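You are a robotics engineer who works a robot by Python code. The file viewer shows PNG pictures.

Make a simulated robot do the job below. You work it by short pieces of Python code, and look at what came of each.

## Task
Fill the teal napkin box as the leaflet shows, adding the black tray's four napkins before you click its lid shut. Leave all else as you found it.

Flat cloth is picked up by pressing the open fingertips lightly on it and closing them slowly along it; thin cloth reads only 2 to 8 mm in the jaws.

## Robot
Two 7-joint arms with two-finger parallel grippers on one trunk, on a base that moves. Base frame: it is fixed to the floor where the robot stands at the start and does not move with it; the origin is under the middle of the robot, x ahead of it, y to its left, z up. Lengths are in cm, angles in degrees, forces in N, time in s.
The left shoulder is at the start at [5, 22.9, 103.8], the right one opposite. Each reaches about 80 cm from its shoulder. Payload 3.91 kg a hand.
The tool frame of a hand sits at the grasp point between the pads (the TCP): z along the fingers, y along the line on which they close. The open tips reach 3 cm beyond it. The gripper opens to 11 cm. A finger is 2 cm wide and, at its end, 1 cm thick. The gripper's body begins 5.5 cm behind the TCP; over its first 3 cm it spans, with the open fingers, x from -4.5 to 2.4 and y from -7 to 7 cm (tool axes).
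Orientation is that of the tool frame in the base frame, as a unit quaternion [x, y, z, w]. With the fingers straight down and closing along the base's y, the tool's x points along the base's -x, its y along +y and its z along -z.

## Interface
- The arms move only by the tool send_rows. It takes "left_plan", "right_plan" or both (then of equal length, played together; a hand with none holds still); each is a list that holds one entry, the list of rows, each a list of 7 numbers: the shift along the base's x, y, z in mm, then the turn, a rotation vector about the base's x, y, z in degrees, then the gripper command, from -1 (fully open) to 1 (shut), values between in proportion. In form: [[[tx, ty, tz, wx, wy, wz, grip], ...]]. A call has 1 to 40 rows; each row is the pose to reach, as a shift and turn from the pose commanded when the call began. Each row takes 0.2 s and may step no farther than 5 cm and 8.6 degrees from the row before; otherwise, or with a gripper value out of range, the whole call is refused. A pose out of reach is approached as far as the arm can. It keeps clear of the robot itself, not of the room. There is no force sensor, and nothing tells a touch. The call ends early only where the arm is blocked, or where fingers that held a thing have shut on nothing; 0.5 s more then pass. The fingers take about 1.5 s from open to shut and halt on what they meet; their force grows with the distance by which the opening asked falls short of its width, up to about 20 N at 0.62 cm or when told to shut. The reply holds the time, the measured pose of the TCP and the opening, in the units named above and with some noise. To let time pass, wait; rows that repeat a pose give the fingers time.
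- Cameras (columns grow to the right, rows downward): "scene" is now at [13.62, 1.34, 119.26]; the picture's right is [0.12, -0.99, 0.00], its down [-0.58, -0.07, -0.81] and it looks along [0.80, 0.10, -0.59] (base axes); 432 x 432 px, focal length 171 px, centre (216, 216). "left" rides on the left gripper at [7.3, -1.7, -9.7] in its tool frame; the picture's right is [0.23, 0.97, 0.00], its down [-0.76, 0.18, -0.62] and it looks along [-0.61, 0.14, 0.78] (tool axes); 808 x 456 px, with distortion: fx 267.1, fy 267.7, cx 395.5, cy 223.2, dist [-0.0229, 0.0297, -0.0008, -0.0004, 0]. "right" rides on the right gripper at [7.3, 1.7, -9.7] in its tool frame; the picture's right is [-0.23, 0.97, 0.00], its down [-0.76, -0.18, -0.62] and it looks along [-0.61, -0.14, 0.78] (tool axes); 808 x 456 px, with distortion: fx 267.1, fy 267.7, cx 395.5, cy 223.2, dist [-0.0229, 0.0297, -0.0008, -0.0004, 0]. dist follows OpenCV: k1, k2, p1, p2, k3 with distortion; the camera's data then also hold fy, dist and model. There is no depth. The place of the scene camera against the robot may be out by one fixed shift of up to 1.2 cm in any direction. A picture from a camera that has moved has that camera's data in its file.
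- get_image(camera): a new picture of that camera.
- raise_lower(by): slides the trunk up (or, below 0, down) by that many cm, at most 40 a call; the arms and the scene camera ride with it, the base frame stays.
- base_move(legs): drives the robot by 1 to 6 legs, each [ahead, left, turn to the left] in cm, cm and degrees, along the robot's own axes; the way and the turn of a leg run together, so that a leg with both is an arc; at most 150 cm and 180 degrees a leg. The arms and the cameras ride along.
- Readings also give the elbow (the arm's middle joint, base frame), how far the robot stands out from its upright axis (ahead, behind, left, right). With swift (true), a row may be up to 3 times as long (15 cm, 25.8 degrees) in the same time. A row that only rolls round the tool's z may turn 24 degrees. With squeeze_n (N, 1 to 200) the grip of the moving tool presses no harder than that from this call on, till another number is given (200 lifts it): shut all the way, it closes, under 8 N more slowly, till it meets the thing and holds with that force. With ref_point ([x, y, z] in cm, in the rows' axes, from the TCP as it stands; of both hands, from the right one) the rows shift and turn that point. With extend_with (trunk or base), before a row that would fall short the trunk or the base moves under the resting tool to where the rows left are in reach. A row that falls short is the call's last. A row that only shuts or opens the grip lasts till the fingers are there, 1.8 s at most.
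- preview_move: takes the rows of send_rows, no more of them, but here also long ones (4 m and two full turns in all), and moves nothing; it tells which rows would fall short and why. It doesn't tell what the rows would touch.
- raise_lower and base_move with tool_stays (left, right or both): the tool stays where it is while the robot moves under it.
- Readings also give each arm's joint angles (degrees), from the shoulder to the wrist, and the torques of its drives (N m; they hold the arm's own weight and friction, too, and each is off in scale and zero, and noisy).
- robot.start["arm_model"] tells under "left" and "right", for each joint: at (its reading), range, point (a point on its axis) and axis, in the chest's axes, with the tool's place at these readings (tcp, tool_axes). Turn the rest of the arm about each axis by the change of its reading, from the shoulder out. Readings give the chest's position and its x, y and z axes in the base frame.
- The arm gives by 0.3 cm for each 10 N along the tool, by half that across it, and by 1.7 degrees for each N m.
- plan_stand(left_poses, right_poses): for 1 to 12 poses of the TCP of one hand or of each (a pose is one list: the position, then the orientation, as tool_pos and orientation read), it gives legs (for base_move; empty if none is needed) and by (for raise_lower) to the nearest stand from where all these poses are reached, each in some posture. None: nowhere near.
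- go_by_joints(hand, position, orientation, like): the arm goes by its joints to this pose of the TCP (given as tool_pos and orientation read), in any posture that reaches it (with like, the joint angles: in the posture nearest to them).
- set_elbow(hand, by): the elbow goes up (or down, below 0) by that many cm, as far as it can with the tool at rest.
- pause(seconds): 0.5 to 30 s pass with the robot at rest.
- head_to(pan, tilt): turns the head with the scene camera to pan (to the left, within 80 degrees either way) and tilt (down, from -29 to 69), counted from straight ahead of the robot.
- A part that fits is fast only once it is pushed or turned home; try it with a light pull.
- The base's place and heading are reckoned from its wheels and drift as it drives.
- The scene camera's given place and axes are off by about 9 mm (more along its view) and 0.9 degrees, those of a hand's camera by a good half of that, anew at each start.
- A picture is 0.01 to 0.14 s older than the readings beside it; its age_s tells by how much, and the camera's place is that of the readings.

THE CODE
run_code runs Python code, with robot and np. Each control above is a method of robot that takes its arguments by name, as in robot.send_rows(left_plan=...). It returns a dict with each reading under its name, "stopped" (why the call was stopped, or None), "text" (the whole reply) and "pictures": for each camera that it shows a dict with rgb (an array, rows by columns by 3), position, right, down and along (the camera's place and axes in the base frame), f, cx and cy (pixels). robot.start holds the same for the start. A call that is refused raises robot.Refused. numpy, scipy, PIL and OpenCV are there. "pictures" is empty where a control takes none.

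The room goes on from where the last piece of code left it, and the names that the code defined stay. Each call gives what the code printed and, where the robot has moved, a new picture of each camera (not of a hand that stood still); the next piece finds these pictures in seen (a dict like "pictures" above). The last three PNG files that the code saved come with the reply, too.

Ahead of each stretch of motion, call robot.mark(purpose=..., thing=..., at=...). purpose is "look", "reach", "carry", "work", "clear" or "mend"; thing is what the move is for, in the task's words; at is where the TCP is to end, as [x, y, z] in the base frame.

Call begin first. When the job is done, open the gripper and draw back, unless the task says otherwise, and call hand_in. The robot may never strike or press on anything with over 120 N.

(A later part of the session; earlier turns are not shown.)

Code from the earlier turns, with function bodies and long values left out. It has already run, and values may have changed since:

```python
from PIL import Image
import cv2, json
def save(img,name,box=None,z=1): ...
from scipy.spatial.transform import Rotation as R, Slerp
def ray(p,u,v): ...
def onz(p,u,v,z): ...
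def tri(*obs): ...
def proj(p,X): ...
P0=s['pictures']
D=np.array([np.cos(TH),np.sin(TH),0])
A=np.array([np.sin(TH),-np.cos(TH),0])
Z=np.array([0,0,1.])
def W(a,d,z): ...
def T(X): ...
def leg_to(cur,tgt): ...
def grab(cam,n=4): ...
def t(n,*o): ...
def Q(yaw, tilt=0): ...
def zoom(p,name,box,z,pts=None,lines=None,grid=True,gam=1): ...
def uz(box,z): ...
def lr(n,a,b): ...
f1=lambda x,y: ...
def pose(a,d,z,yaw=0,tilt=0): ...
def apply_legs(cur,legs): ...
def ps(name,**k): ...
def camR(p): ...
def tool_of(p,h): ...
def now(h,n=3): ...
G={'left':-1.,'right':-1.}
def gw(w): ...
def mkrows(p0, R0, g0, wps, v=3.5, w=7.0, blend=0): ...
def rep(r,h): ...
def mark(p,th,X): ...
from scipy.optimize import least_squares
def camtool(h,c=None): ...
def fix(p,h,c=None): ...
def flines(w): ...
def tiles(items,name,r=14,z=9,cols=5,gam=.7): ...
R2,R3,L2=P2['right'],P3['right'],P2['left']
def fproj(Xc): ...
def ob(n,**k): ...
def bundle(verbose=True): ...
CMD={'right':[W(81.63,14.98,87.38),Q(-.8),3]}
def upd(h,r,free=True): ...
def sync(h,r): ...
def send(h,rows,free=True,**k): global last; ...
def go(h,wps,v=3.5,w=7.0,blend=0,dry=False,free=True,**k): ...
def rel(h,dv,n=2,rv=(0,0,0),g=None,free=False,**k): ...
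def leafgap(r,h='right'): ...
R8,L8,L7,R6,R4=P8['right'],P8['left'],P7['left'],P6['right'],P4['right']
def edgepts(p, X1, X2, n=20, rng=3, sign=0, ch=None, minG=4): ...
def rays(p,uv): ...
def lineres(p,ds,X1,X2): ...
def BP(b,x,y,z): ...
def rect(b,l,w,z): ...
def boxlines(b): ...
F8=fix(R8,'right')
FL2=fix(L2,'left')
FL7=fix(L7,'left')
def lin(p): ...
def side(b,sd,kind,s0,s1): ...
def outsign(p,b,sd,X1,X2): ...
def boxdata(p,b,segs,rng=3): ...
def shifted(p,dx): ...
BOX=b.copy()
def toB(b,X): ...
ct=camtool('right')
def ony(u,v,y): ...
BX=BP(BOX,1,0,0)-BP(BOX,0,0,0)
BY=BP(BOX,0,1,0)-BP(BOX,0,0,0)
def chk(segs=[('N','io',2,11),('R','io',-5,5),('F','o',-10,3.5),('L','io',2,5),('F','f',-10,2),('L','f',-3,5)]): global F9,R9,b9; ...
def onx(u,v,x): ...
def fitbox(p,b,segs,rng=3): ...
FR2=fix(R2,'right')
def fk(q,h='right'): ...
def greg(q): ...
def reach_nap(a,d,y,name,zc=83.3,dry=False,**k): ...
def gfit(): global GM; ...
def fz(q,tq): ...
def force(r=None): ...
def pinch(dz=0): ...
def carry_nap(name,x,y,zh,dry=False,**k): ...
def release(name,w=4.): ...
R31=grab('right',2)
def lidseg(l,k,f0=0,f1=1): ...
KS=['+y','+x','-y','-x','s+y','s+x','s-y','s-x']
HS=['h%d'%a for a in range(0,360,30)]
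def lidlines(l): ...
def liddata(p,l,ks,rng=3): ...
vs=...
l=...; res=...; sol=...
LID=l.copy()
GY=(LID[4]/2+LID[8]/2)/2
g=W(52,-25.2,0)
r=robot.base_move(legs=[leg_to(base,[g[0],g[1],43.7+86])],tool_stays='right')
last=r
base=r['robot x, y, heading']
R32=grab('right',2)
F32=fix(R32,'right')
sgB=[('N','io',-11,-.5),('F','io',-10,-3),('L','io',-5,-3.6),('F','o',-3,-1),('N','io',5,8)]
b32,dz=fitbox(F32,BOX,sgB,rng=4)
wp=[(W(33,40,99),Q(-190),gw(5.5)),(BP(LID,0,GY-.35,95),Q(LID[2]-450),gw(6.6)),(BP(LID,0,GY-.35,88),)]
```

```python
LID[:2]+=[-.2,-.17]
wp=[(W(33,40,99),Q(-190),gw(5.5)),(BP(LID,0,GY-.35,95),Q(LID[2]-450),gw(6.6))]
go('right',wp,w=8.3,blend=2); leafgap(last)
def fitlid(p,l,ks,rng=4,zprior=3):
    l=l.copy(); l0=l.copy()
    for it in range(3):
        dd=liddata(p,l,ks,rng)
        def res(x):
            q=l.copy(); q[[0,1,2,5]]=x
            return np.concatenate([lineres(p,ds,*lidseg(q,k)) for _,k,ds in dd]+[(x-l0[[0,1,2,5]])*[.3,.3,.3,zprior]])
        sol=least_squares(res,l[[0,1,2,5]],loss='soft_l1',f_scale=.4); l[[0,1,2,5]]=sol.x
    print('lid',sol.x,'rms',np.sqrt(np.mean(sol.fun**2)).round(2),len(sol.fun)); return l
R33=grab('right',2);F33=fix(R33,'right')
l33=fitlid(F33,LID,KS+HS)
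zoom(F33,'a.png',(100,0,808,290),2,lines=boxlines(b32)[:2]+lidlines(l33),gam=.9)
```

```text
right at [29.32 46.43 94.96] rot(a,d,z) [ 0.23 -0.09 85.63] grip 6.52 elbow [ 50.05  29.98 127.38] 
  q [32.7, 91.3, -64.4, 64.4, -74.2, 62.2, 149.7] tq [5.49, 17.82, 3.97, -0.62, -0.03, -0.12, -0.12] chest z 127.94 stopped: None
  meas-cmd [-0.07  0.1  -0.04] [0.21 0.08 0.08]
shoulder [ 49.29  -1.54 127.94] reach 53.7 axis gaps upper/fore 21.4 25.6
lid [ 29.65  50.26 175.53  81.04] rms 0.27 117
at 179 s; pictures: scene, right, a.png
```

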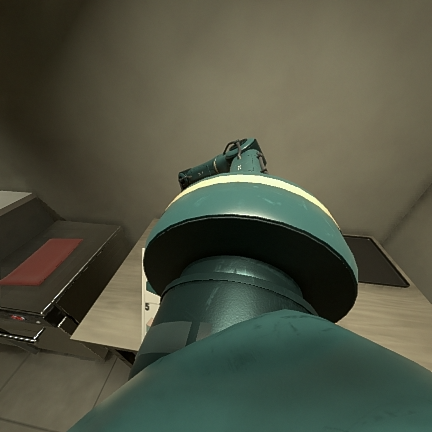

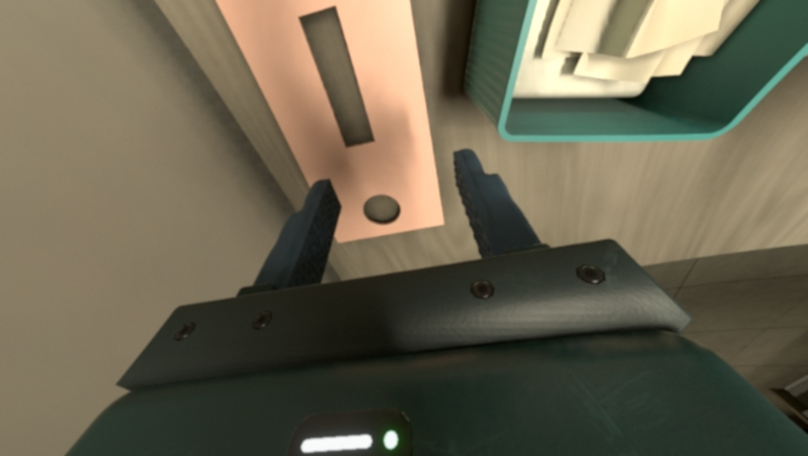

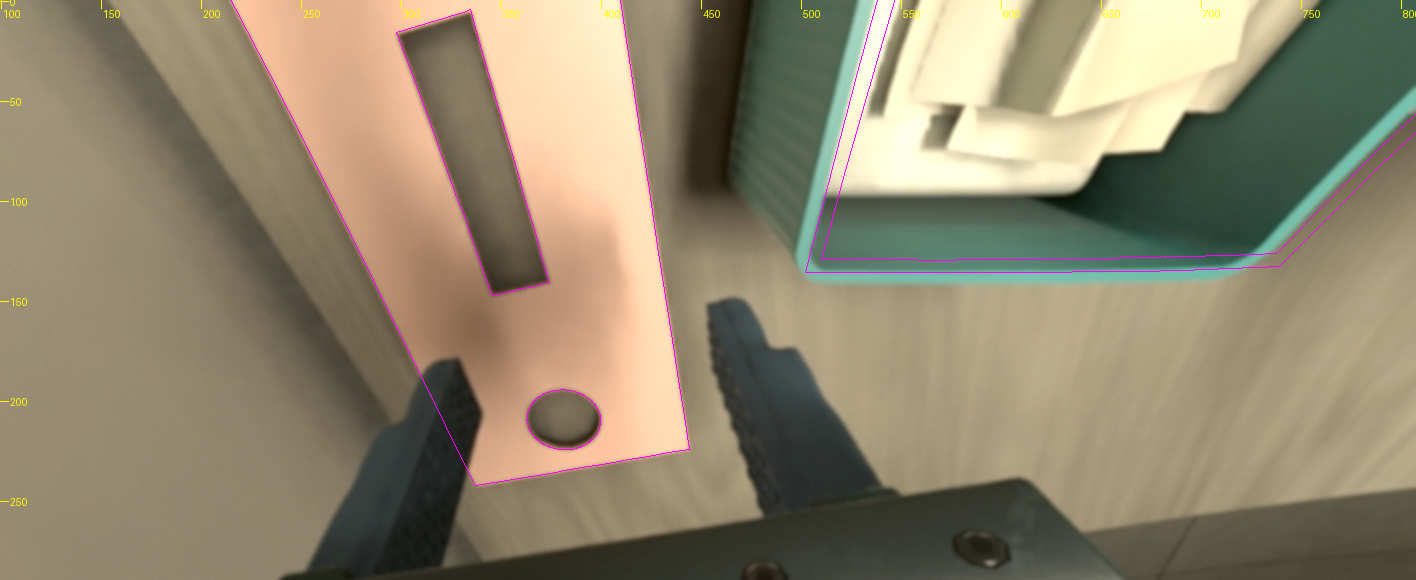

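```python
bq=b32.copy(); bq[:2]+=[-.15,.42]
b33,dz=fitbox(F33,bq,[('L','io',-5,5),('F','io',-11,-4),('N','io',-11,-7)],rng=4)
cor=[toB(l33,BP(b33,-11.45-np.cos(t_),5.17+np.sin(t_),89.87)) for t_ in np.linspace(0,np.pi/2,10)]
print('box corner in lid frame',min(c[1] for c in cor),'body reaches',GY-.35+5.45)
F33s=shifted(F33,W(*b32[:2],0)-W(*b33[:2],0))
for a_,b_ in[((358,48),(626,57)),((374,19),(573,73)),((276,43.5),(680,74))]:
    X,e=tri((F32,*a_),(F33s,*b_)); print(toB(b32,X),e)
tp,tr=tool_of(R33,'right'); dv=BP(l33,-.1,GY-.35,l33[5]+3.9)-tp
rel('right',dv,n=5,rv=(0,0,-.1),free=True); force()
R34=grab('right',2);F34=fix(R34,'right')
l34=fitlid(F34,l33,[('+y',.2,.42),('-y',.55,.8),('s+y',.35,.9),('s-y',.1,.65),'s-x']+HS)
print('tcp in lid',toB(l34,tool_of(R34,'right')[0]))
zoom(F34,'a.png',(100,0,808,290),2,lines=lidlines(l34),gam=.9)
```

```text
box [ 38.88  31.04 -17.85] cam dz 0.13 rms 0.4 50
box corner in lid frame 9.765890819814047 body reaches 8.969641811886106
[-8.73  0.25 88.6 ] [0.14, 0.14]
[-9.74  1.34 86.51] [0.16, 0.16]
[-10.    -5.16  86.06] [0.12, 0.12]
right at [29.67 46.58 84.79] rot(a,d,z) [ 0.19 -0.21 85.73] grip 6.52 elbow [ 46.98  28.3  120.88] 
  q [27.9, 77.9, -66.9, 49.3, -71.7, 54.1, 142.8] tq [6.89, 19.16, 3.28, -0.92, -0.07, -0.15, -0.01] chest z 127.8 stopped: None
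  meas-cmd [ 0.16  0.07 -0.24] [ 0.15 -0.07  0.24]
  press N -0.8 resid [-0.05  0.66  0.15  0.05 -0.03 -0.04  0.03]
lid [ 29.56  50.01 175.58  81.05] rms 0.57 44
tcp in lid [-0.32  3.56 84.89]
at 180 s; pictures: scene, right, a.png
```

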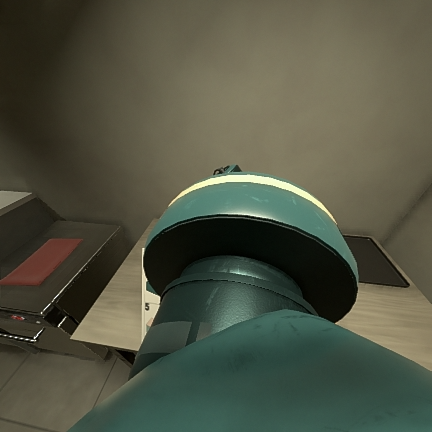

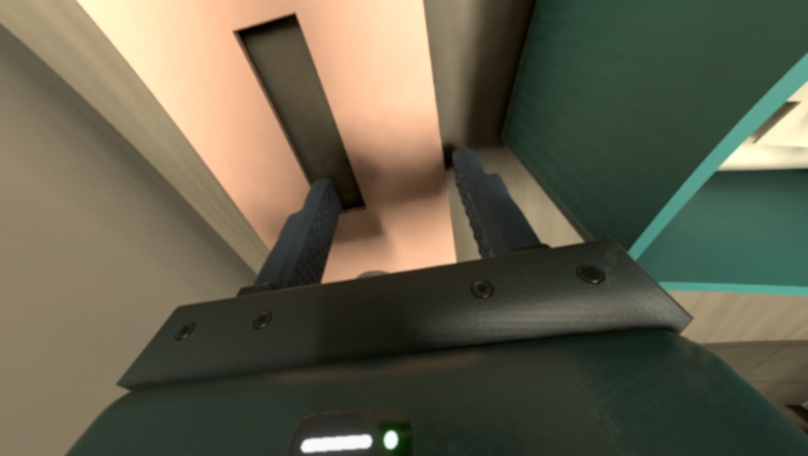

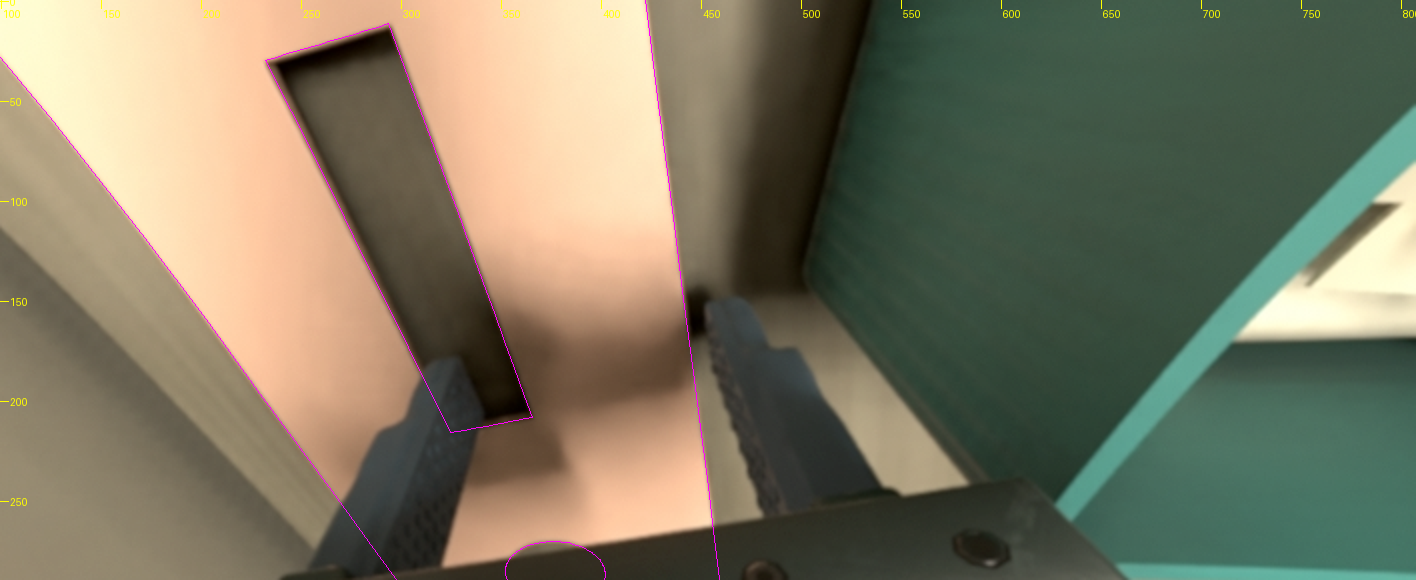

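```python
LX=BP(l34,1,0,0)-BP(l34,0,0,0)
rel('right',.15*LX-1.72*Z,n=3,free=True); f=force()
if f<4:
    g0=G['right']
    send('right',[[0,0,0,0,0,0,gw(w_)] for w_ in(6.1,5.7,5.3,4.9)]+[[0,0,0,0,0,0,1.]],free=False); force()
R35=grab('right',2);F35=fix(R35,'right')
```

```text
right at [29.39 46.49 83.23] rot(a,d,z) [ 0.19 -0.21 85.73] grip 6.52 elbow [ 46.02  28.3  119.52] 
  q [28.0, 74.5, -66.8, 44.9, -71.7, 53.8, 141.1] tq [7.87, 18.96, 2.89, -0.82, -0.15, -0.01, -0.04] chest z 127.8 stopped: None
  meas-cmd [-0.01 -0.05 -0.  ] [ 0.1  -0.04  0.16]
  press N -0.8 resid [ 0.48  0.64 -0.02  0.16 -0.11  0.1   0.  ]
right at [29.39 46.49 83.24] rot(a,d,z) [ 0.19 -0.21 85.73] grip 4.94 elbow [ 46.02  28.3  119.52] 
  q [28.0, 74.6, -66.8, 45.0, -71.8, 53.8, 141.1] tq [7.34, 18.48, 2.91, -1.03, -0.02, -0.05, -0.1] chest z 127.8 stopped: None
  meas-cmd [-0.01 -0.04  0.01] [ 0.07 -0.03  0.12]
  press N -0.3 resid [ 0.04  0.19 -0.01 -0.09  0.02  0.06 -0.06]
at 183 s; pictures: scene, right
```

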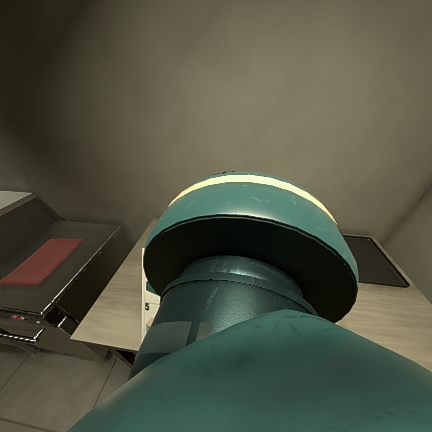

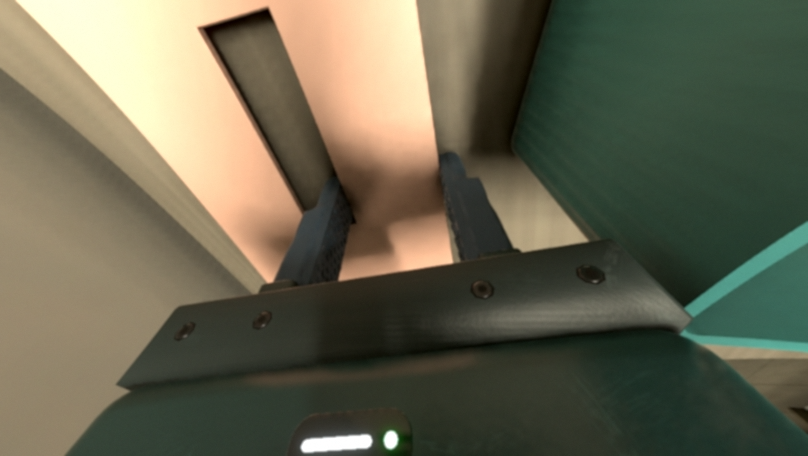

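```python
mark('carry','lid',BP(b32,0,GY,92.3))
p=CMD['right'][0]
go('right',[(p+13*Z,)],v=2); force()
R36=grab('right',2);F36=fix(R36,'right')
kh=[('+y',.2,.42),('-y',.55,.8),('s+y',.35,.9),('s-y',.1,.65),'s-x']
def inhand(p,x0=None):
    # lid pose in the tool frame: shift (cm) and turn (deg) from the ideal grip
    l=np.r_[0,0,0,LID[3],LID[4],0,LID[6:]]; Rt=Q(-90); pt=W(0,GY,2.1); x=np.zeros(6) if x0 is None else x0
    def cam(x):
        Rr_=R.from_rotvec(x[3]*A+x[4]*D+x[5]*Z,degrees=True)*Rt; pp=pt+x[0]*A+x[1]*D+x[2]*Z
        return dict(ct,rgb=p['rgb'],position=pp+Rr_.apply(ct['position']),right=Rr_.apply(ct['right']),down=Rr_.apply(ct['down']),along=Rr_.apply(ct['along']))
    pl=lin(p)['rgb']
    for it in range(3):
        c=dict(cam(x),rgb=pl); E=[]
        for k in kh:
            k,f0,f1=(k,.2,.8) if isinstance(k,str) else k
            E.append((k,edgepts(c,*lidseg(l,k,f0,f1),n=14,rng=6,sign=1,ch=(1,0,0),minG=3)))
        sol=least_squares(lambda x:np.concatenate([lineres(cam(x),rays(cam(x),uv),*lidseg(l,k)) for k,uv in E]+[x*[.1,.1,.1,.5,.5,.1]]),x,loss='soft_l1',f_scale=.4); x=sol.x
    print('tool vs lid: shift',x[:3],'turn',x[3:],'rms',np.sqrt(np.mean(sol.fun**2)).round(2),len(sol.fun)); return x
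x35=inhand(R35);x36=inhand(R36)
```

```text
right at [29.31 46.64 96.5 ] rot(a,d,z) [ 0.12 -0.05 85.73] grip 4.94 elbow [ 50.33  29.42 128.25] 
  q [32.2, 92.9, -62.4, 65.6, -74.2, 63.9, 149.7] tq [6.4, 18.02, 4.52, -1.44, -0.04, -0.11, -0.07] chest z 127.79 stopped: None
  meas-cmd [-0.09  0.11  0.27] [-0.07  0.03  0.12]
  press N -1.1 resid [ 0.59  0.06  0.16 -0.71 -0.   -0.   -0.03]
tool vs lid: shift [-0.12  0.03  0.19] turn [ 0.32 -0.25  0.33] rms 0.51 74
tool vs lid: shift [-0.11  0.04  0.21] turn [ 0.25 -0.28  0.32] rms 0.58 74
at 185 s; pictures: scene, right
```

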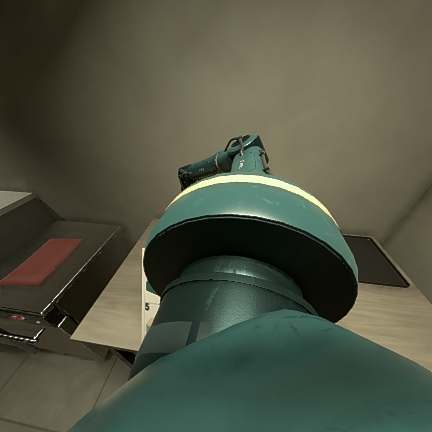

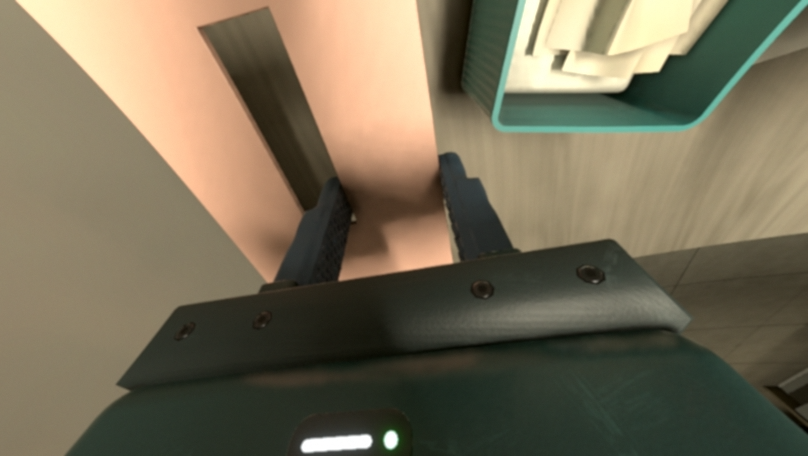

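```python
def tcp_for(c,yaw,z): return BP([c[0],c[1],yaw],-.11,GY+.04,z)
c0=T(CMD['right'][0]-(tcp_for([0,0],175.55,0)-W(0,0,0)))[:2]; c1=T(BP(b32,-5,7,0))[:2]; print(c0,c1)
wp=[]
for f in np.linspace(0,1,9)[1:]:
    yaw=175.55+166.63*f; c=c0+(c1-c0)*min(1,1-(1-f)**3.5)
    wp.append((tcp_for(c,yaw,96.8-.8*f**3),Q(yaw-90+.2)))
    cs=np.array([T(q) for q in rect([c[0],c[1],yaw],25.3,12.8,0)]); print(round(yaw),cs[:,1].min().round(1),cs[:,1].max().round(1),end=' | ')
go('right',wp,w=7,dry=True)
go('right',wp,w=7); leafgap(last); force()
R37=grab('right',2);F37=fix(R37,'right');x37=inhand(R37)
zoom(F37,'a.png',(0,0,400,300),3.5,lines=boxlines(b32)[:2],gam=.8)
```

```text
[29.58 50.46] [36.5  38.82]
196 36.4 55.8 | 217 30.3 55.8 | 238 26.9 55.2 | 259 26.2 53.5 | 280 25.7 52.7 | 301 24.8 53.1 | 321 25.9 51.7 | 342 28.9 48.8 | 25 every row is in reach
right at [37.49 42.72 96.26] rot(a,d,z) [   0.3     0.02 -107.71] grip 4.94 elbow [ 56.89  28.21 132.89] 
  q [47.9, 107.8, -88.8, 85.9, -72.0, 52.7, -14.2] tq [2.3, 13.88, 4.76, -1.28, -0.07, -0.04, -0.01] chest z 127.84 stopped: None
  meas-cmd [-0.11  0.14  0.26] [ 0.17 -0.19 -0.09]
shoulder [ 49.21  -1.51 127.84] reach 47.4 axis gaps upper/fore 24.2 26.8
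  press N -2.7 resid [ 0.81  0.31  0.62 -0.43 -0.03  0.06  0.03]
tool vs lid: shift [-0.14  0.04  0.21] turn [ 0.31 -0.19  0.18] rms 0.49 74
at 190 s; pictures: scene, right, a.png
```

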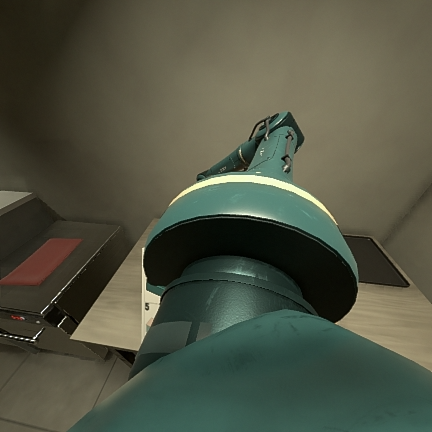

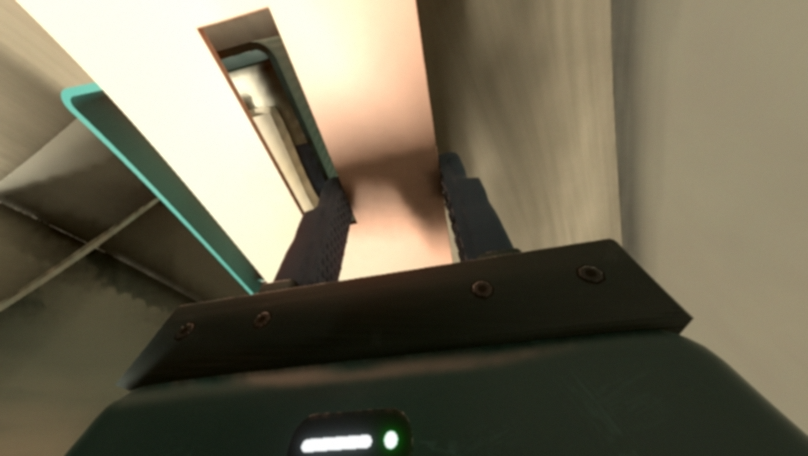

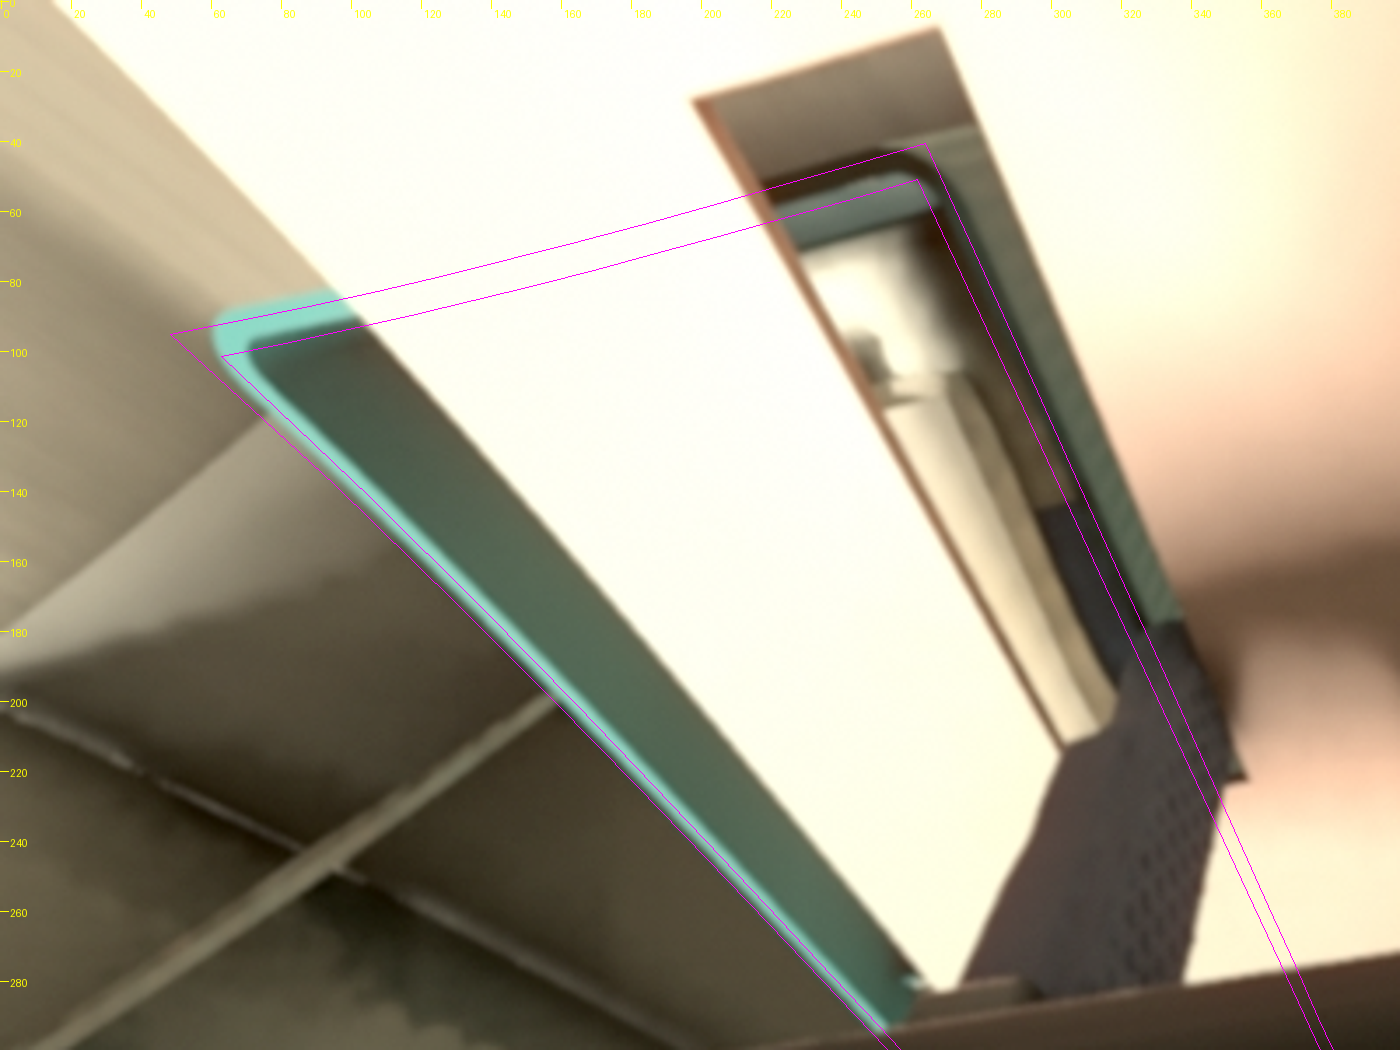

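```python
def fitbox2(p,b,segs,extra=[],rng=4):
    b=b.copy(); b00=b.copy(); dz=0
    for it in range(4):
        ps_=shifted(p,dz*Z); dd=boxdata(ps_,b,segs,rng)
        for sd,k,s0,s1 in extra: dd.append((p,sd,k,s0,s1,rays(ps_,edgepts(lin(ps_),*side(b,sd,k,s0,s1),n=10,rng=3,minG=.5))))
        def res(x):
            q=b.copy(); q[:3]=x[:-1]
            return np.concatenate([lineres(shifted(p,x[-1]*Z),ds,*side(q,sd,k,s0,s1)) for _,sd,k,s0,s1,ds in dd]+[[x[-1]*3],(x[:3]-b00[:3])*.5])
        sol=least_squares(res,np.r_[b[:3],dz],loss='soft_l1',f_scale=.4); b[:3]=sol.x[:-1]; dz=sol.x[-1]
    print('box',b[:3],'cam dz',round(dz,2),'rms',np.sqrt(np.mean(sol.fun**2)).round(2),len(sol.fun)); return b,dz
bq=b32.copy(); bq[:2]+=[-.05,.25]
b37,dz37=fitbox2(F37,bq,[('N','io',-11,5),('L','io',-5,-3.8)],[('F','o',-11,-6),('L','o',4.1,5),('L','i',4.1,5)])
tp,tr=tool_of(R37,'right'); cur=toB(b37,tp+dz37*Z); print('tcp in box',cur)
F31=fix(R31,'right'); b31,dz31=fitbox2(F31,BOX,[('N','io',-11,-.5),('F','io',-10,-3),('L','i',-5,-3.8),('N','io',5,8)])
G31=shifted(F31,dz31*Z);G37=shifted(F37,dz37*Z)
def ortho(p,b,z,x0,x1,y0,y1,s=20):
    xs,ys=np.meshgrid(np.arange(x0,x1,1/s),np.arange(y1,y0,-1/s)); o=BP(b,0,0,z); ex=BP(b,1,0,z)-o; ey=BP(b,0,1,z)-o
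    X=o+xs[...,None]*ex+ys[...,None]*ey-p['position']; uv=fproj(X@camR(p)).astype(np.float32)
    return cv2.remap(p['rgb'],uv[...,0],uv[...,1],cv2.INTER_CUBIC)
def marks(p,b):
    out={}
    for n,X1,X2,z in[('far edge',(32,59.7),(52,59.7),79.85),('base left',(23.3,4),(23.3,10),80.1)]:
        Y1,Y2=[BP(b,*toB(BOX,W(*X,z))) for X in(X1,X2)]
        uv=edgepts(lin(p),Y1,Y2,n=30,rng=8,minG=.7); q=np.array([toB(b,onz(p,*u,z)) for u in uv]); q=np.array([T(BP(BOX,*e)) for e in q])
        k=1 if n=='far edge' else 0; c=np.polyfit(q[:,1-k]-(X1[1-k]+X2[1-k])/2,q[:,k],1); out[n]=c
        print(n,len(q),'at',c[1].round(2),'deg',np.degrees(c[0]).round(2),'sd',(np.polyval(c,q[:,1-k]-(X1[1-k]+X2[1-k])/2)-q[:,k]).std().round(3),end=' | ')
    print(); return out
m31=marks(G31,b31);m37=marks(G37,b37)
want=np.array([-.12,GY+.04,93.9]); e=want-cur
rows=mkrows(np.zeros(3),R.identity(),1.,[(e[0]*BX+e[1]*BY+(e[2]+1.2)*Z,),(e[0]*BX+e[1]*BY+e[2]*Z,)],v=1.8,blend=.5)
send('right',rows); force()
R38=grab('right',2);F38=fix(R38,'right'); m38=marks(shifted(F38,dz37*Z),b37); print('tcp',toB(b37,tool_of(R38,'right')[0]+dz37*Z))
Image.fromarray(np.hstack([ortho(p_,b_,80.1,-14,6,-36,-14) for p_,b_ in((G31,b31),(G37,b37),(shifted(F38,dz37*Z),b37))])).save('a.png')
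```

```text
box [ 39.04  30.85 -17.87] cam dz 0.02 rms 0.08 90
tcp in box [-5.05 10.82 96.24]
box [ 39.08  30.79 -17.84] cam dz 0.04 rms 0.28 58
far edge 9 at 60.2 deg -0.96 sd 0.006 | base left 30 at 23.47 deg 0.9 sd 0.004 | 
far edge 17 at 60.19 deg -0.89 sd 0.011 | base left 26 at 23.47 deg 1.04 sd 0.002 | 
right at [40.28 34.6  93.71] rot(a,d,z) [  -0.1    -0.25 -107.46] grip 4.94 elbow [ 58.87  27.08 135.18] 
  q [44.9, 113.2, -94.7, 105.2, -82.4, 41.1, 0.9] tq [-0.06, 13.61, 4.05, 0.03, -0.07, -0.14, -0.02] chest z 127.9 stopped: None
  meas-cmd [0.13 0.08 0.01] [-0.25 -0.02  0.18]
  press N -2.6 resid [ 0.04  0.74  0.59  0.12 -0.04 -0.04  0.02]
far edge 6 at 60.04 deg -0.95 sd 0.004 | Traceback (most recent call last):
  File "code63", line 33, in <module>
    R38=grab('right',2);F38=fix(R38,'right'); m38=marks(shifted(F38,dz37*Z),b37); print('tcp',toB(b37,tool_of(R38,'right')[0]+dz37*Z))
                                                  ~~~~~^^^^^^^^^^^^^^^^^^^^^^^^^
  File "code63", line 26, in marks
    k=1 if n=='far edge' else 0; c=np.polyfit(q[:,1-k]-(X1[1-k]+X2[1-k])/2,q[:,k],1); out[n]=c
                                              ~^^^^^^^
IndexError: too many indices for array: array is 1-dimensional, but 2 were indexed
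at 192 s; pictures: scene, right
```

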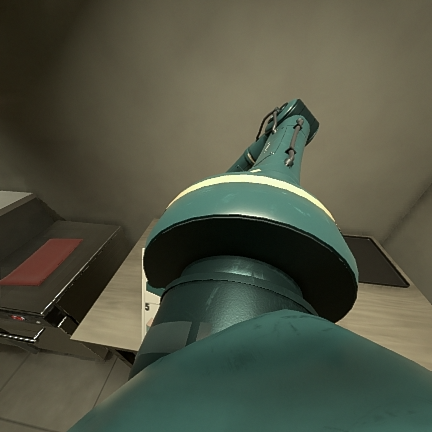

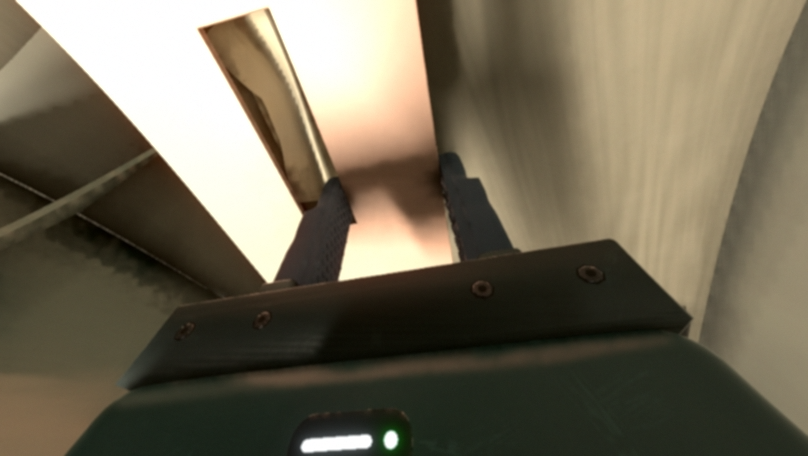

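```python
def marks(p,b):
    out={}
    for n,X1,X2,z in[('far edge',(42,60.2),(58,59.95),79.85),('base left',(23.55,13.8),(23.6,17),80.1)]:
        Y1,Y2=[BP(b,*toB(BOX,W(*X,z))) for X in(X1,X2)]
        uv=edgepts(lin(p),Y1,Y2,n=30,rng=5,minG=.7); q=np.array([toB(b,onz(p,*u,z)) for u in uv]); q=np.array([T(BP(BOX,*e)) for e in q])
        if len(q)<4: print(n,'unseen'); continue
        k=1 if n=='far edge' else 0; c=np.polyfit(q[:,1-k]-(X1[1-k]+X2[1-k])/2,q[:,k],1); out[n]=c
        print(n,len(q),'at',c[1].round(2),'deg',np.degrees(c[0]).round(2),'sd',(np.polyval(c,q[:,1-k]-(X1[1-k]+X2[1-k])/2)-q[:,k]).std().round(3),end=' | ')
    print(); return out
m31=marks(G31,b31);marks(G37,b37);marks(shifted(F38,dz37*Z),b37)
tp,tr=tool_of(R38,'right');print('tcp',toB(b37,tp+dz37*Z),'want',want,(tr*Q(b37[2]-90).inv()).as_rotvec(degrees=True)@np.array([BX,BY,Z]).T); inhand(R38)
Image.fromarray(np.hstack([ortho(p_,b_,80.1,-14,6,-36,-14) for p_,b_ in((G31,b31),(G37,b37),(shifted(F38,dz37*Z),b37))])).save('a.png')
```

```text
far edge 23 at 60.07 deg -0.99 sd 0.006 | base left 30 at 23.6 deg 0.81 sd 0.004 | 
far edge 30 at 60.07 deg -0.85 sd 0.01 | base left 30 at 23.6 deg 0.92 sd 0.002 | 
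far edge 17 at 59.9 deg -0.92 sd 0.003 | base left 29 at 23.72 deg 0.83 sd 0.002 | 
tcp [ 0.2   3.89 93.73] want [-0.12  3.91 93.9 ] [-0.16 -0.04  0.29]
tool vs lid: shift [-0.13  0.04  0.21] turn [ 0.28 -0.13  0.21] rms 0.48 74
at 192 s; pictures: a.png
```

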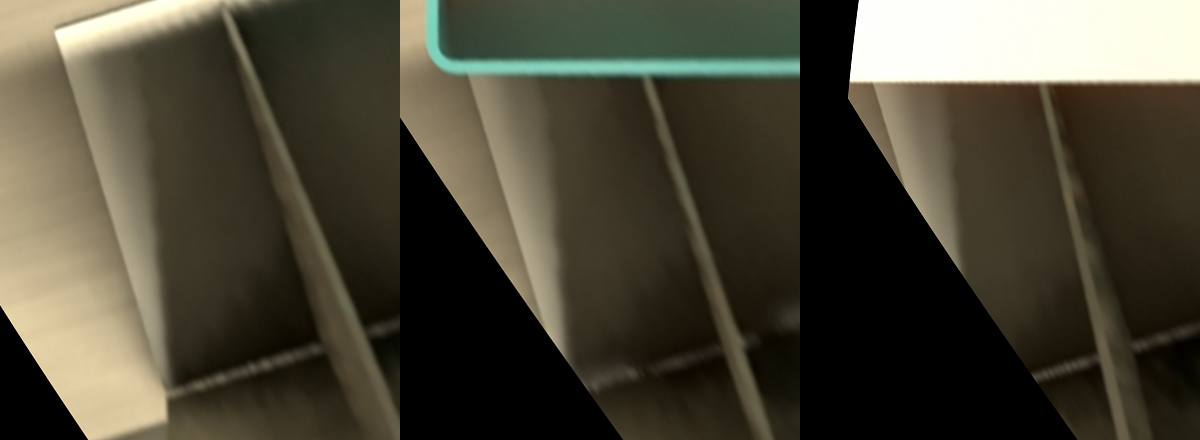

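```python
print(T(onz(F38,40,196.5,80.2)),T(onz(F38,170,270,80.2)),T(onz(F31,110,183,80.2)),T(onz(F31,215,254,80.2)))
def plane_n(p,u1,u2): n=np.cross(ray(p,*u1)[1],ray(p,*u2)[1]); return n/np.linalg.norm(n)
n37=plane_n(F37,(150,205),(20,296))
S_=[]
for uv in[(235,167),(130,246)]:
    o,d=ray(F31,*uv); S_.append(o+d*((F37['position']-o)@n37)/(d@n37)); print(T(S_[-1]))
zoom(F38,'a.png',(0,0,300,320),3.5,gam=.55);zoom(F31,'b.png',(0,40,300,360),3.5,gam=.55)
```

```text
[29.35  0.01 80.2 ] [42.04 -0.44 80.2 ] [26.53  0.67 80.2 ] [39.65  0.65 80.2 ]
[31.95 16.76 83.15]
[32.1   3.45 86.91]
at 192 s; pictures: a.png, b.png
```

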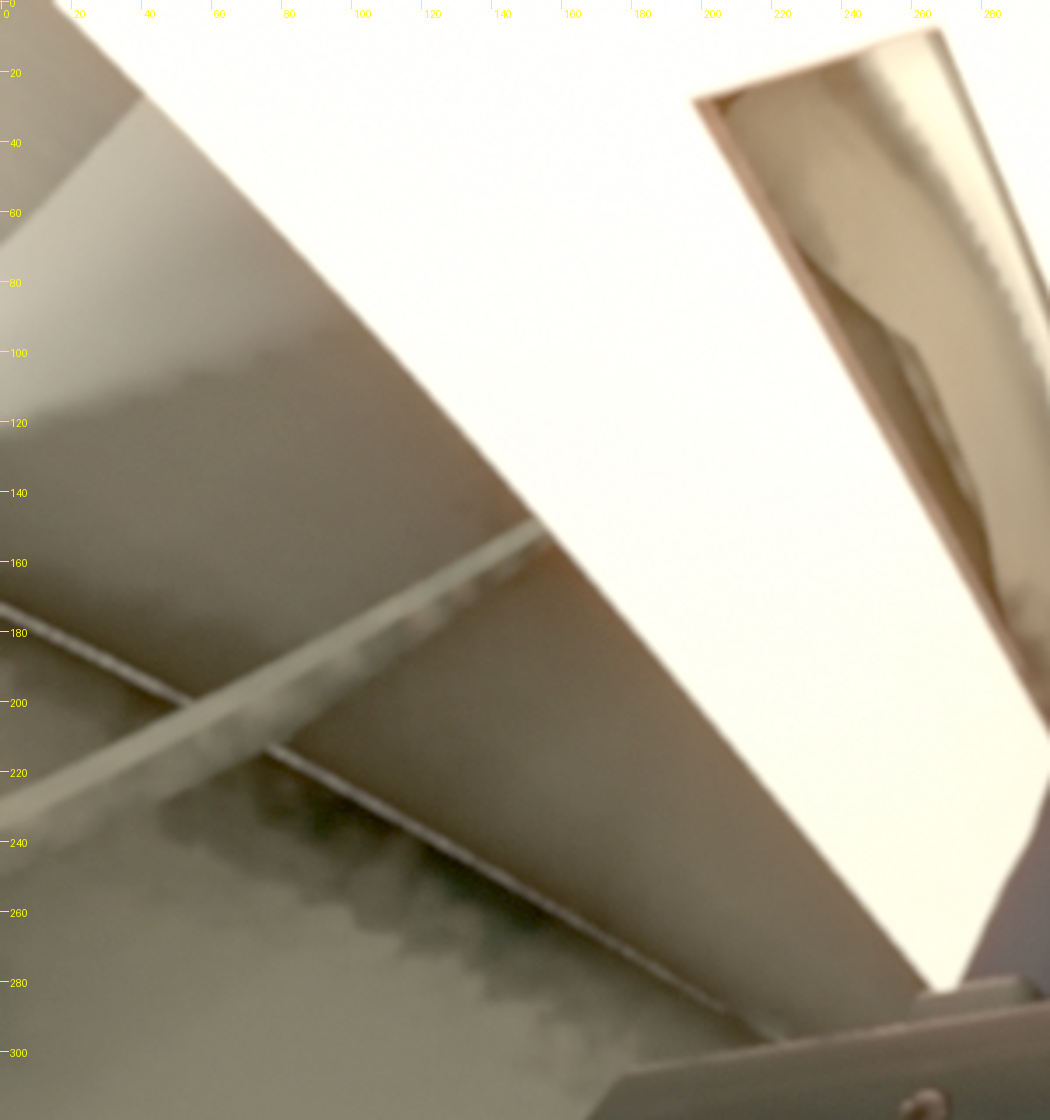

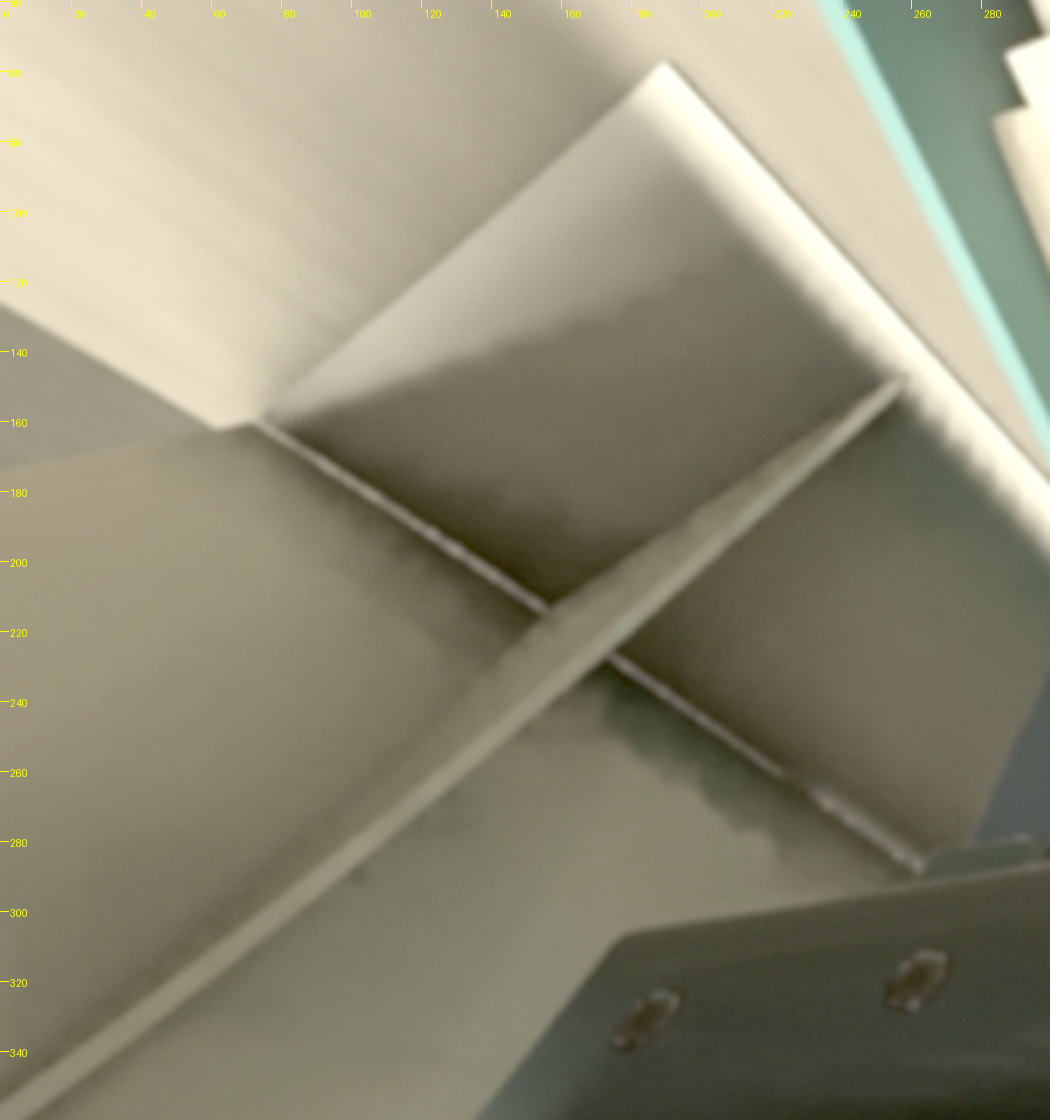

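```python
def ridge(p,X1,X2,n=25):
    a=edgepts(lin(p),X1,X2,n=n,rng=5,sign=1,minG=.2); b_=edgepts(lin(p),X1,X2,n=n,rng=5,sign=-1,minG=.2); m=min(len(a),len(b_)); return np.vstack([a[:m],b_[:m]])
def mapb(b,X): return BP(b,*toB(BOX,X))
def getlines(p,b):
    hz=np.vstack([ridge(p,mapb(b,W(25,.7,80.2)),mapb(b,W(29.5,.7,80.2)),10),ridge(p,mapb(b,W(35,.6,80.2)),mapb(b,W(41,.5,80.2)),14)])
    return [edgepts(lin(p),mapb(b,W(38,60.25,79.85)),mapb(b,W(60,59.9,79.85)),n=40,rng=5,minG=.5),edgepts(lin(p),mapb(b,W(23.55,13.8,80.1)),mapb(b,W(23.6,17,80.1)),n=15,rng=5,minG=.7),hz]
ZL=[79.85,80.1,80.2]; LM=[]
ob31,ob37=getlines(G31,b31),getlines(G37,b37)
for i in range(3):
    q=np.array([toB(b,onz(p,*u,ZL[i])) for p,b,o in((G31,b31,ob31),(G37,b37,ob37)) for u in o[i]]); m=q.mean(0); v=np.linalg.svd(q-m)[2][0]; LM.append((m-3*v,m+3*v))
def locate(Rk):
    p=fix(Rk,'right'); o=getlines(p,b37); ds=[rays(p,u) for u in o]; tp,tr=tool_of(Rk,'right')
    def res(x):
        Rr_=R.from_rotvec(x[3:],degrees=True); pp=dict(position=tp+x[:3]+Rr_.apply(p['position']-tp)); out=[]
        for i in range(3):
            if len(ds[i])>3: out.append([np.mean(lineres(pp,Rr_.apply(ds[i]),BP(b37,*LM[i][0]),BP(b37,*LM[i][1])))/.15])
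        return np.concatenate(out+[x[:3]/.13,x[3:]/.1])
    x=least_squares(res,np.zeros(6)).x; c=toB(b37,tp+x[:3]); print('tcp read',toB(b37,tp),'located',c,x[3:],[len(u) for u in o]); return c
locate(R37);locate(R38)
```

```text
tcp read [-5.05 10.82 96.22] located [-5.03 10.8  96.29] [-0.02  0.02  0.01] [36, 15, 46]
tcp read [ 0.2   3.89 93.72] located [ 0.06  4.   93.71] [ 0.05 -0.05 -0.02] [20, 15, 40]
at 192 s; pictures: none, as the robot has not moved
```

```python
rows=[list(map(float,np.r_[(-.17*BX-.06*BY-dz_*Z)*10,.25*BX,1])) for dz_ in(.05,.25,.5,.75)]
send('right',rows,free=False); force()
R39=grab('right',2); locate(R39); inhand(R39)
```

```text
right at [39.83 34.44 92.98] rot(a,d,z) [   0.2     0.49 -107.55] grip 4.94 elbow [ 58.32  27.27 135.03] 
  q [44.3, 111.9, -94.9, 104.8, -84.0, 39.9, 2.8] tq [0.93, 13.35, 4.14, -0.06, -0.12, -0.14, 0.06] chest z 127.9 stopped: None
  meas-cmd [-0.16 -0.08  0.03] [0.21 0.23 0.06]
  press N -3.4 resid [ 0.66  0.35  0.76 -0.03 -0.08 -0.03  0.1 ]
tcp read [-0.26  3.84 92.88] located [-0.24  3.89 92.95] [-0.   -0.02  0.02] [19, 15, 36]
tool vs lid: shift [-0.13  0.04  0.21] turn [ 0.29 -0.21  0.14] rms 0.52 74
at 193 s; pictures: scene, right
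```

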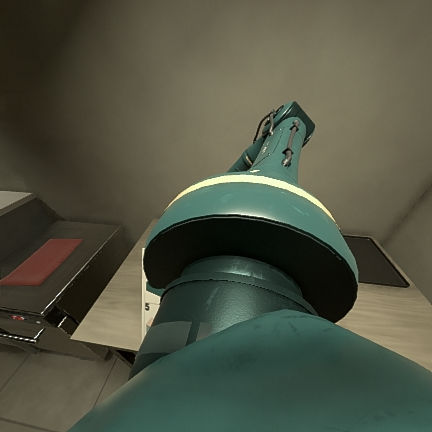

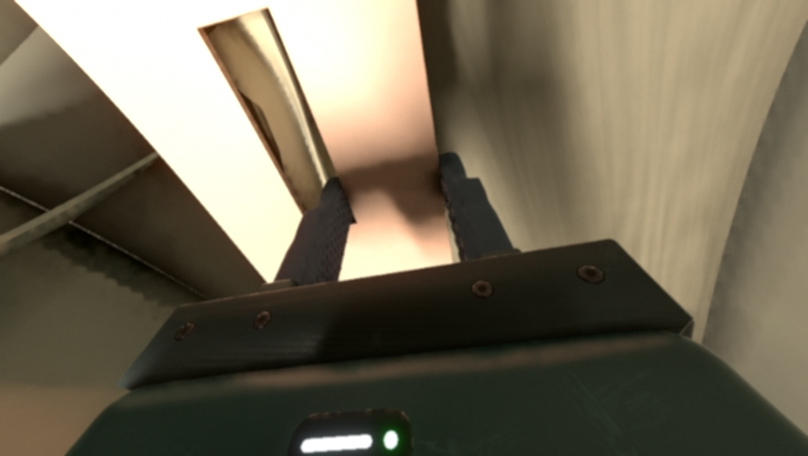

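```python
mark('work','lid',CMD['right'][0]-.7*Z)
rel('right',.05*BX-.7*Z,n=4); force()
R40=grab('right',2); locate(R40); inhand(R40)
```

```text
right at [39.97 34.43 92.49] rot(a,d,z) [   0.      0.   -107.55] grip 4.94 elbow [ 58.25  27.4  134.57] 
  q [44.2, 111.1, -95.4, 104.0, -83.3, 39.5, 2.1] tq [0.62, 9.97, 2.94, 0.53, 0.2, -0.41, -0.14] chest z 128.0 stopped: None
  meas-cmd [-0.06 -0.08  0.24] [-0.23  0.11  0.06]
  press N 4.5 resid [ 0.3  -2.82 -0.6   0.66  0.23 -0.31 -0.1 ]
tcp read [-0.15  3.82 92.47] located [-0.22  3.87 92.49] [ 0.03 -0.02 -0.  ] [15, 12, 36]
tool vs lid: shift [-0.15  0.04  0.19] turn [ 0.46 -0.21  0.22] rms 0.34 72
at 194 s; pictures: scene, right
```

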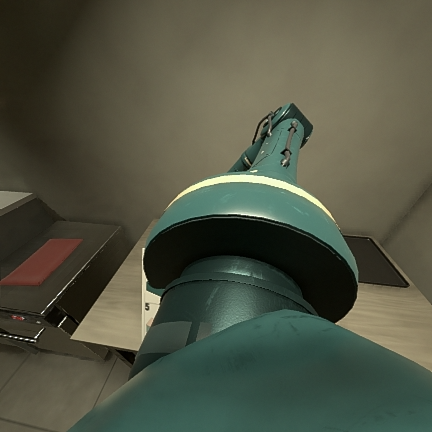

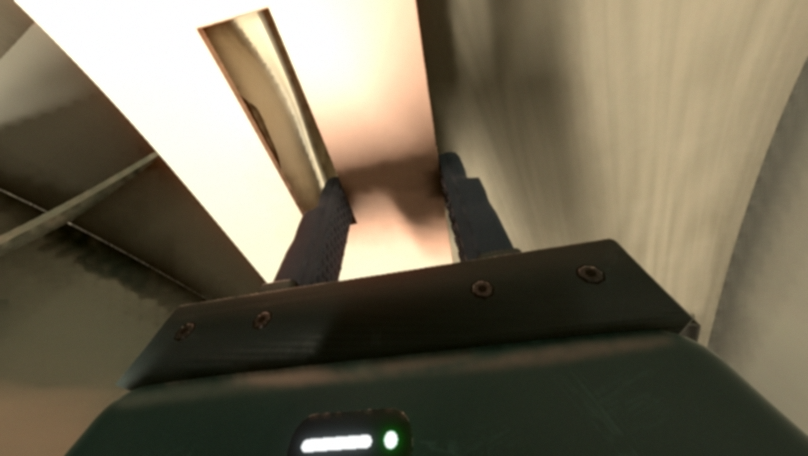

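```python
rel('right',-.55*Z,n=3); force()
R41=grab('right',2); locate(R41); inhand(R41)
```

```text
right at [39.9  34.33 92.31] rot(a,d,z) [   0.03    0.42 -107.71] grip 4.94 elbow [ 57.75  27.39 134.38] 
  q [44.0, 110.9, -95.5, 103.9, -83.6, 39.0, 2.6] tq [-0.58, 7.25, 2.09, 0.73, 0.04, -0.48, -0.06] chest z 128.12 stopped: None
  meas-cmd [-0.13 -0.18  0.61] [ 0.07  0.31 -0.1 ]
  press N 10.8 resid [-0.76 -5.38 -1.58  0.89  0.08 -0.37 -0.02]
tcp read [-0.22  3.71 92.33] located [-0.23  3.8  92.39] [ 0.01 -0.04  0.02] [15, 12, 36]
tool vs lid: shift [-0.14  0.01  0.16] turn [ 1.02 -0.08  0.09] rms 0.42 74
at 195 s; pictures: scene
```

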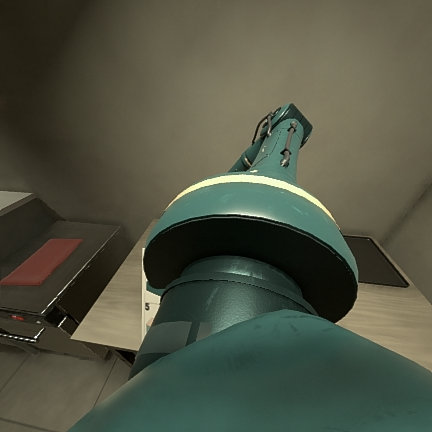

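```python
p=CMD['right'][0]; print(T(p)); z0=p[2]
mark('work','lid',p-3.85*BY+.2*BX+(92.2-z0)*Z)
def row(dx,dy,z,w): return list(map(float,np.r_[(dx*BX+dy*BY+(z-z0)*Z)*10,0,0,0,gw(w) if w else 1]))
rows=[row(0,0,92.35,0),row(0,0,92.35,6.4),row(0,0,93.3,6.4),row(0,0,94.2,6.4),row(.05,-.8,94.5,6.4),row(.15,-2.6,94.5,6.4),row(.2,-3.85,94.2,6.4),row(.2,-3.85,93.6,6.4),row(.2,-3.85,93.2,6.4),row(.2,-3.85,93.0,6.4)]
send('right',rows,free=False); force()
R42=grab('right',2); locate(R42)
```

```text
[40.04 34.51 91.7 ]
right at [38.99 30.71 93.56] rot(a,d,z) [  -0.2     0.22 -107.61] grip 6.42 elbow [ 58.33  27.37 135.06] 
  q [43.5, 112.6, -92.8, 112.4, -90.9, 40.7, 13.2] tq [-1.62, 7.16, 1.35, 0.51, 0.06, -0.1, 0.0] chest z 128.11 stopped: None
  meas-cmd [-0.06 -0.07  0.56] [-0.18  0.36 -0.  ]
  press N 14.1 resid [-1.68 -4.9  -2.5   0.09  0.1   0.01  0.04]
tcp read [-0.15 -0.24 93.54] located [-0.12 -0.19 93.46] [ 0.01 -0.03  0.01] [0, 15, 48]
at 197 s; pictures: scene, right
```

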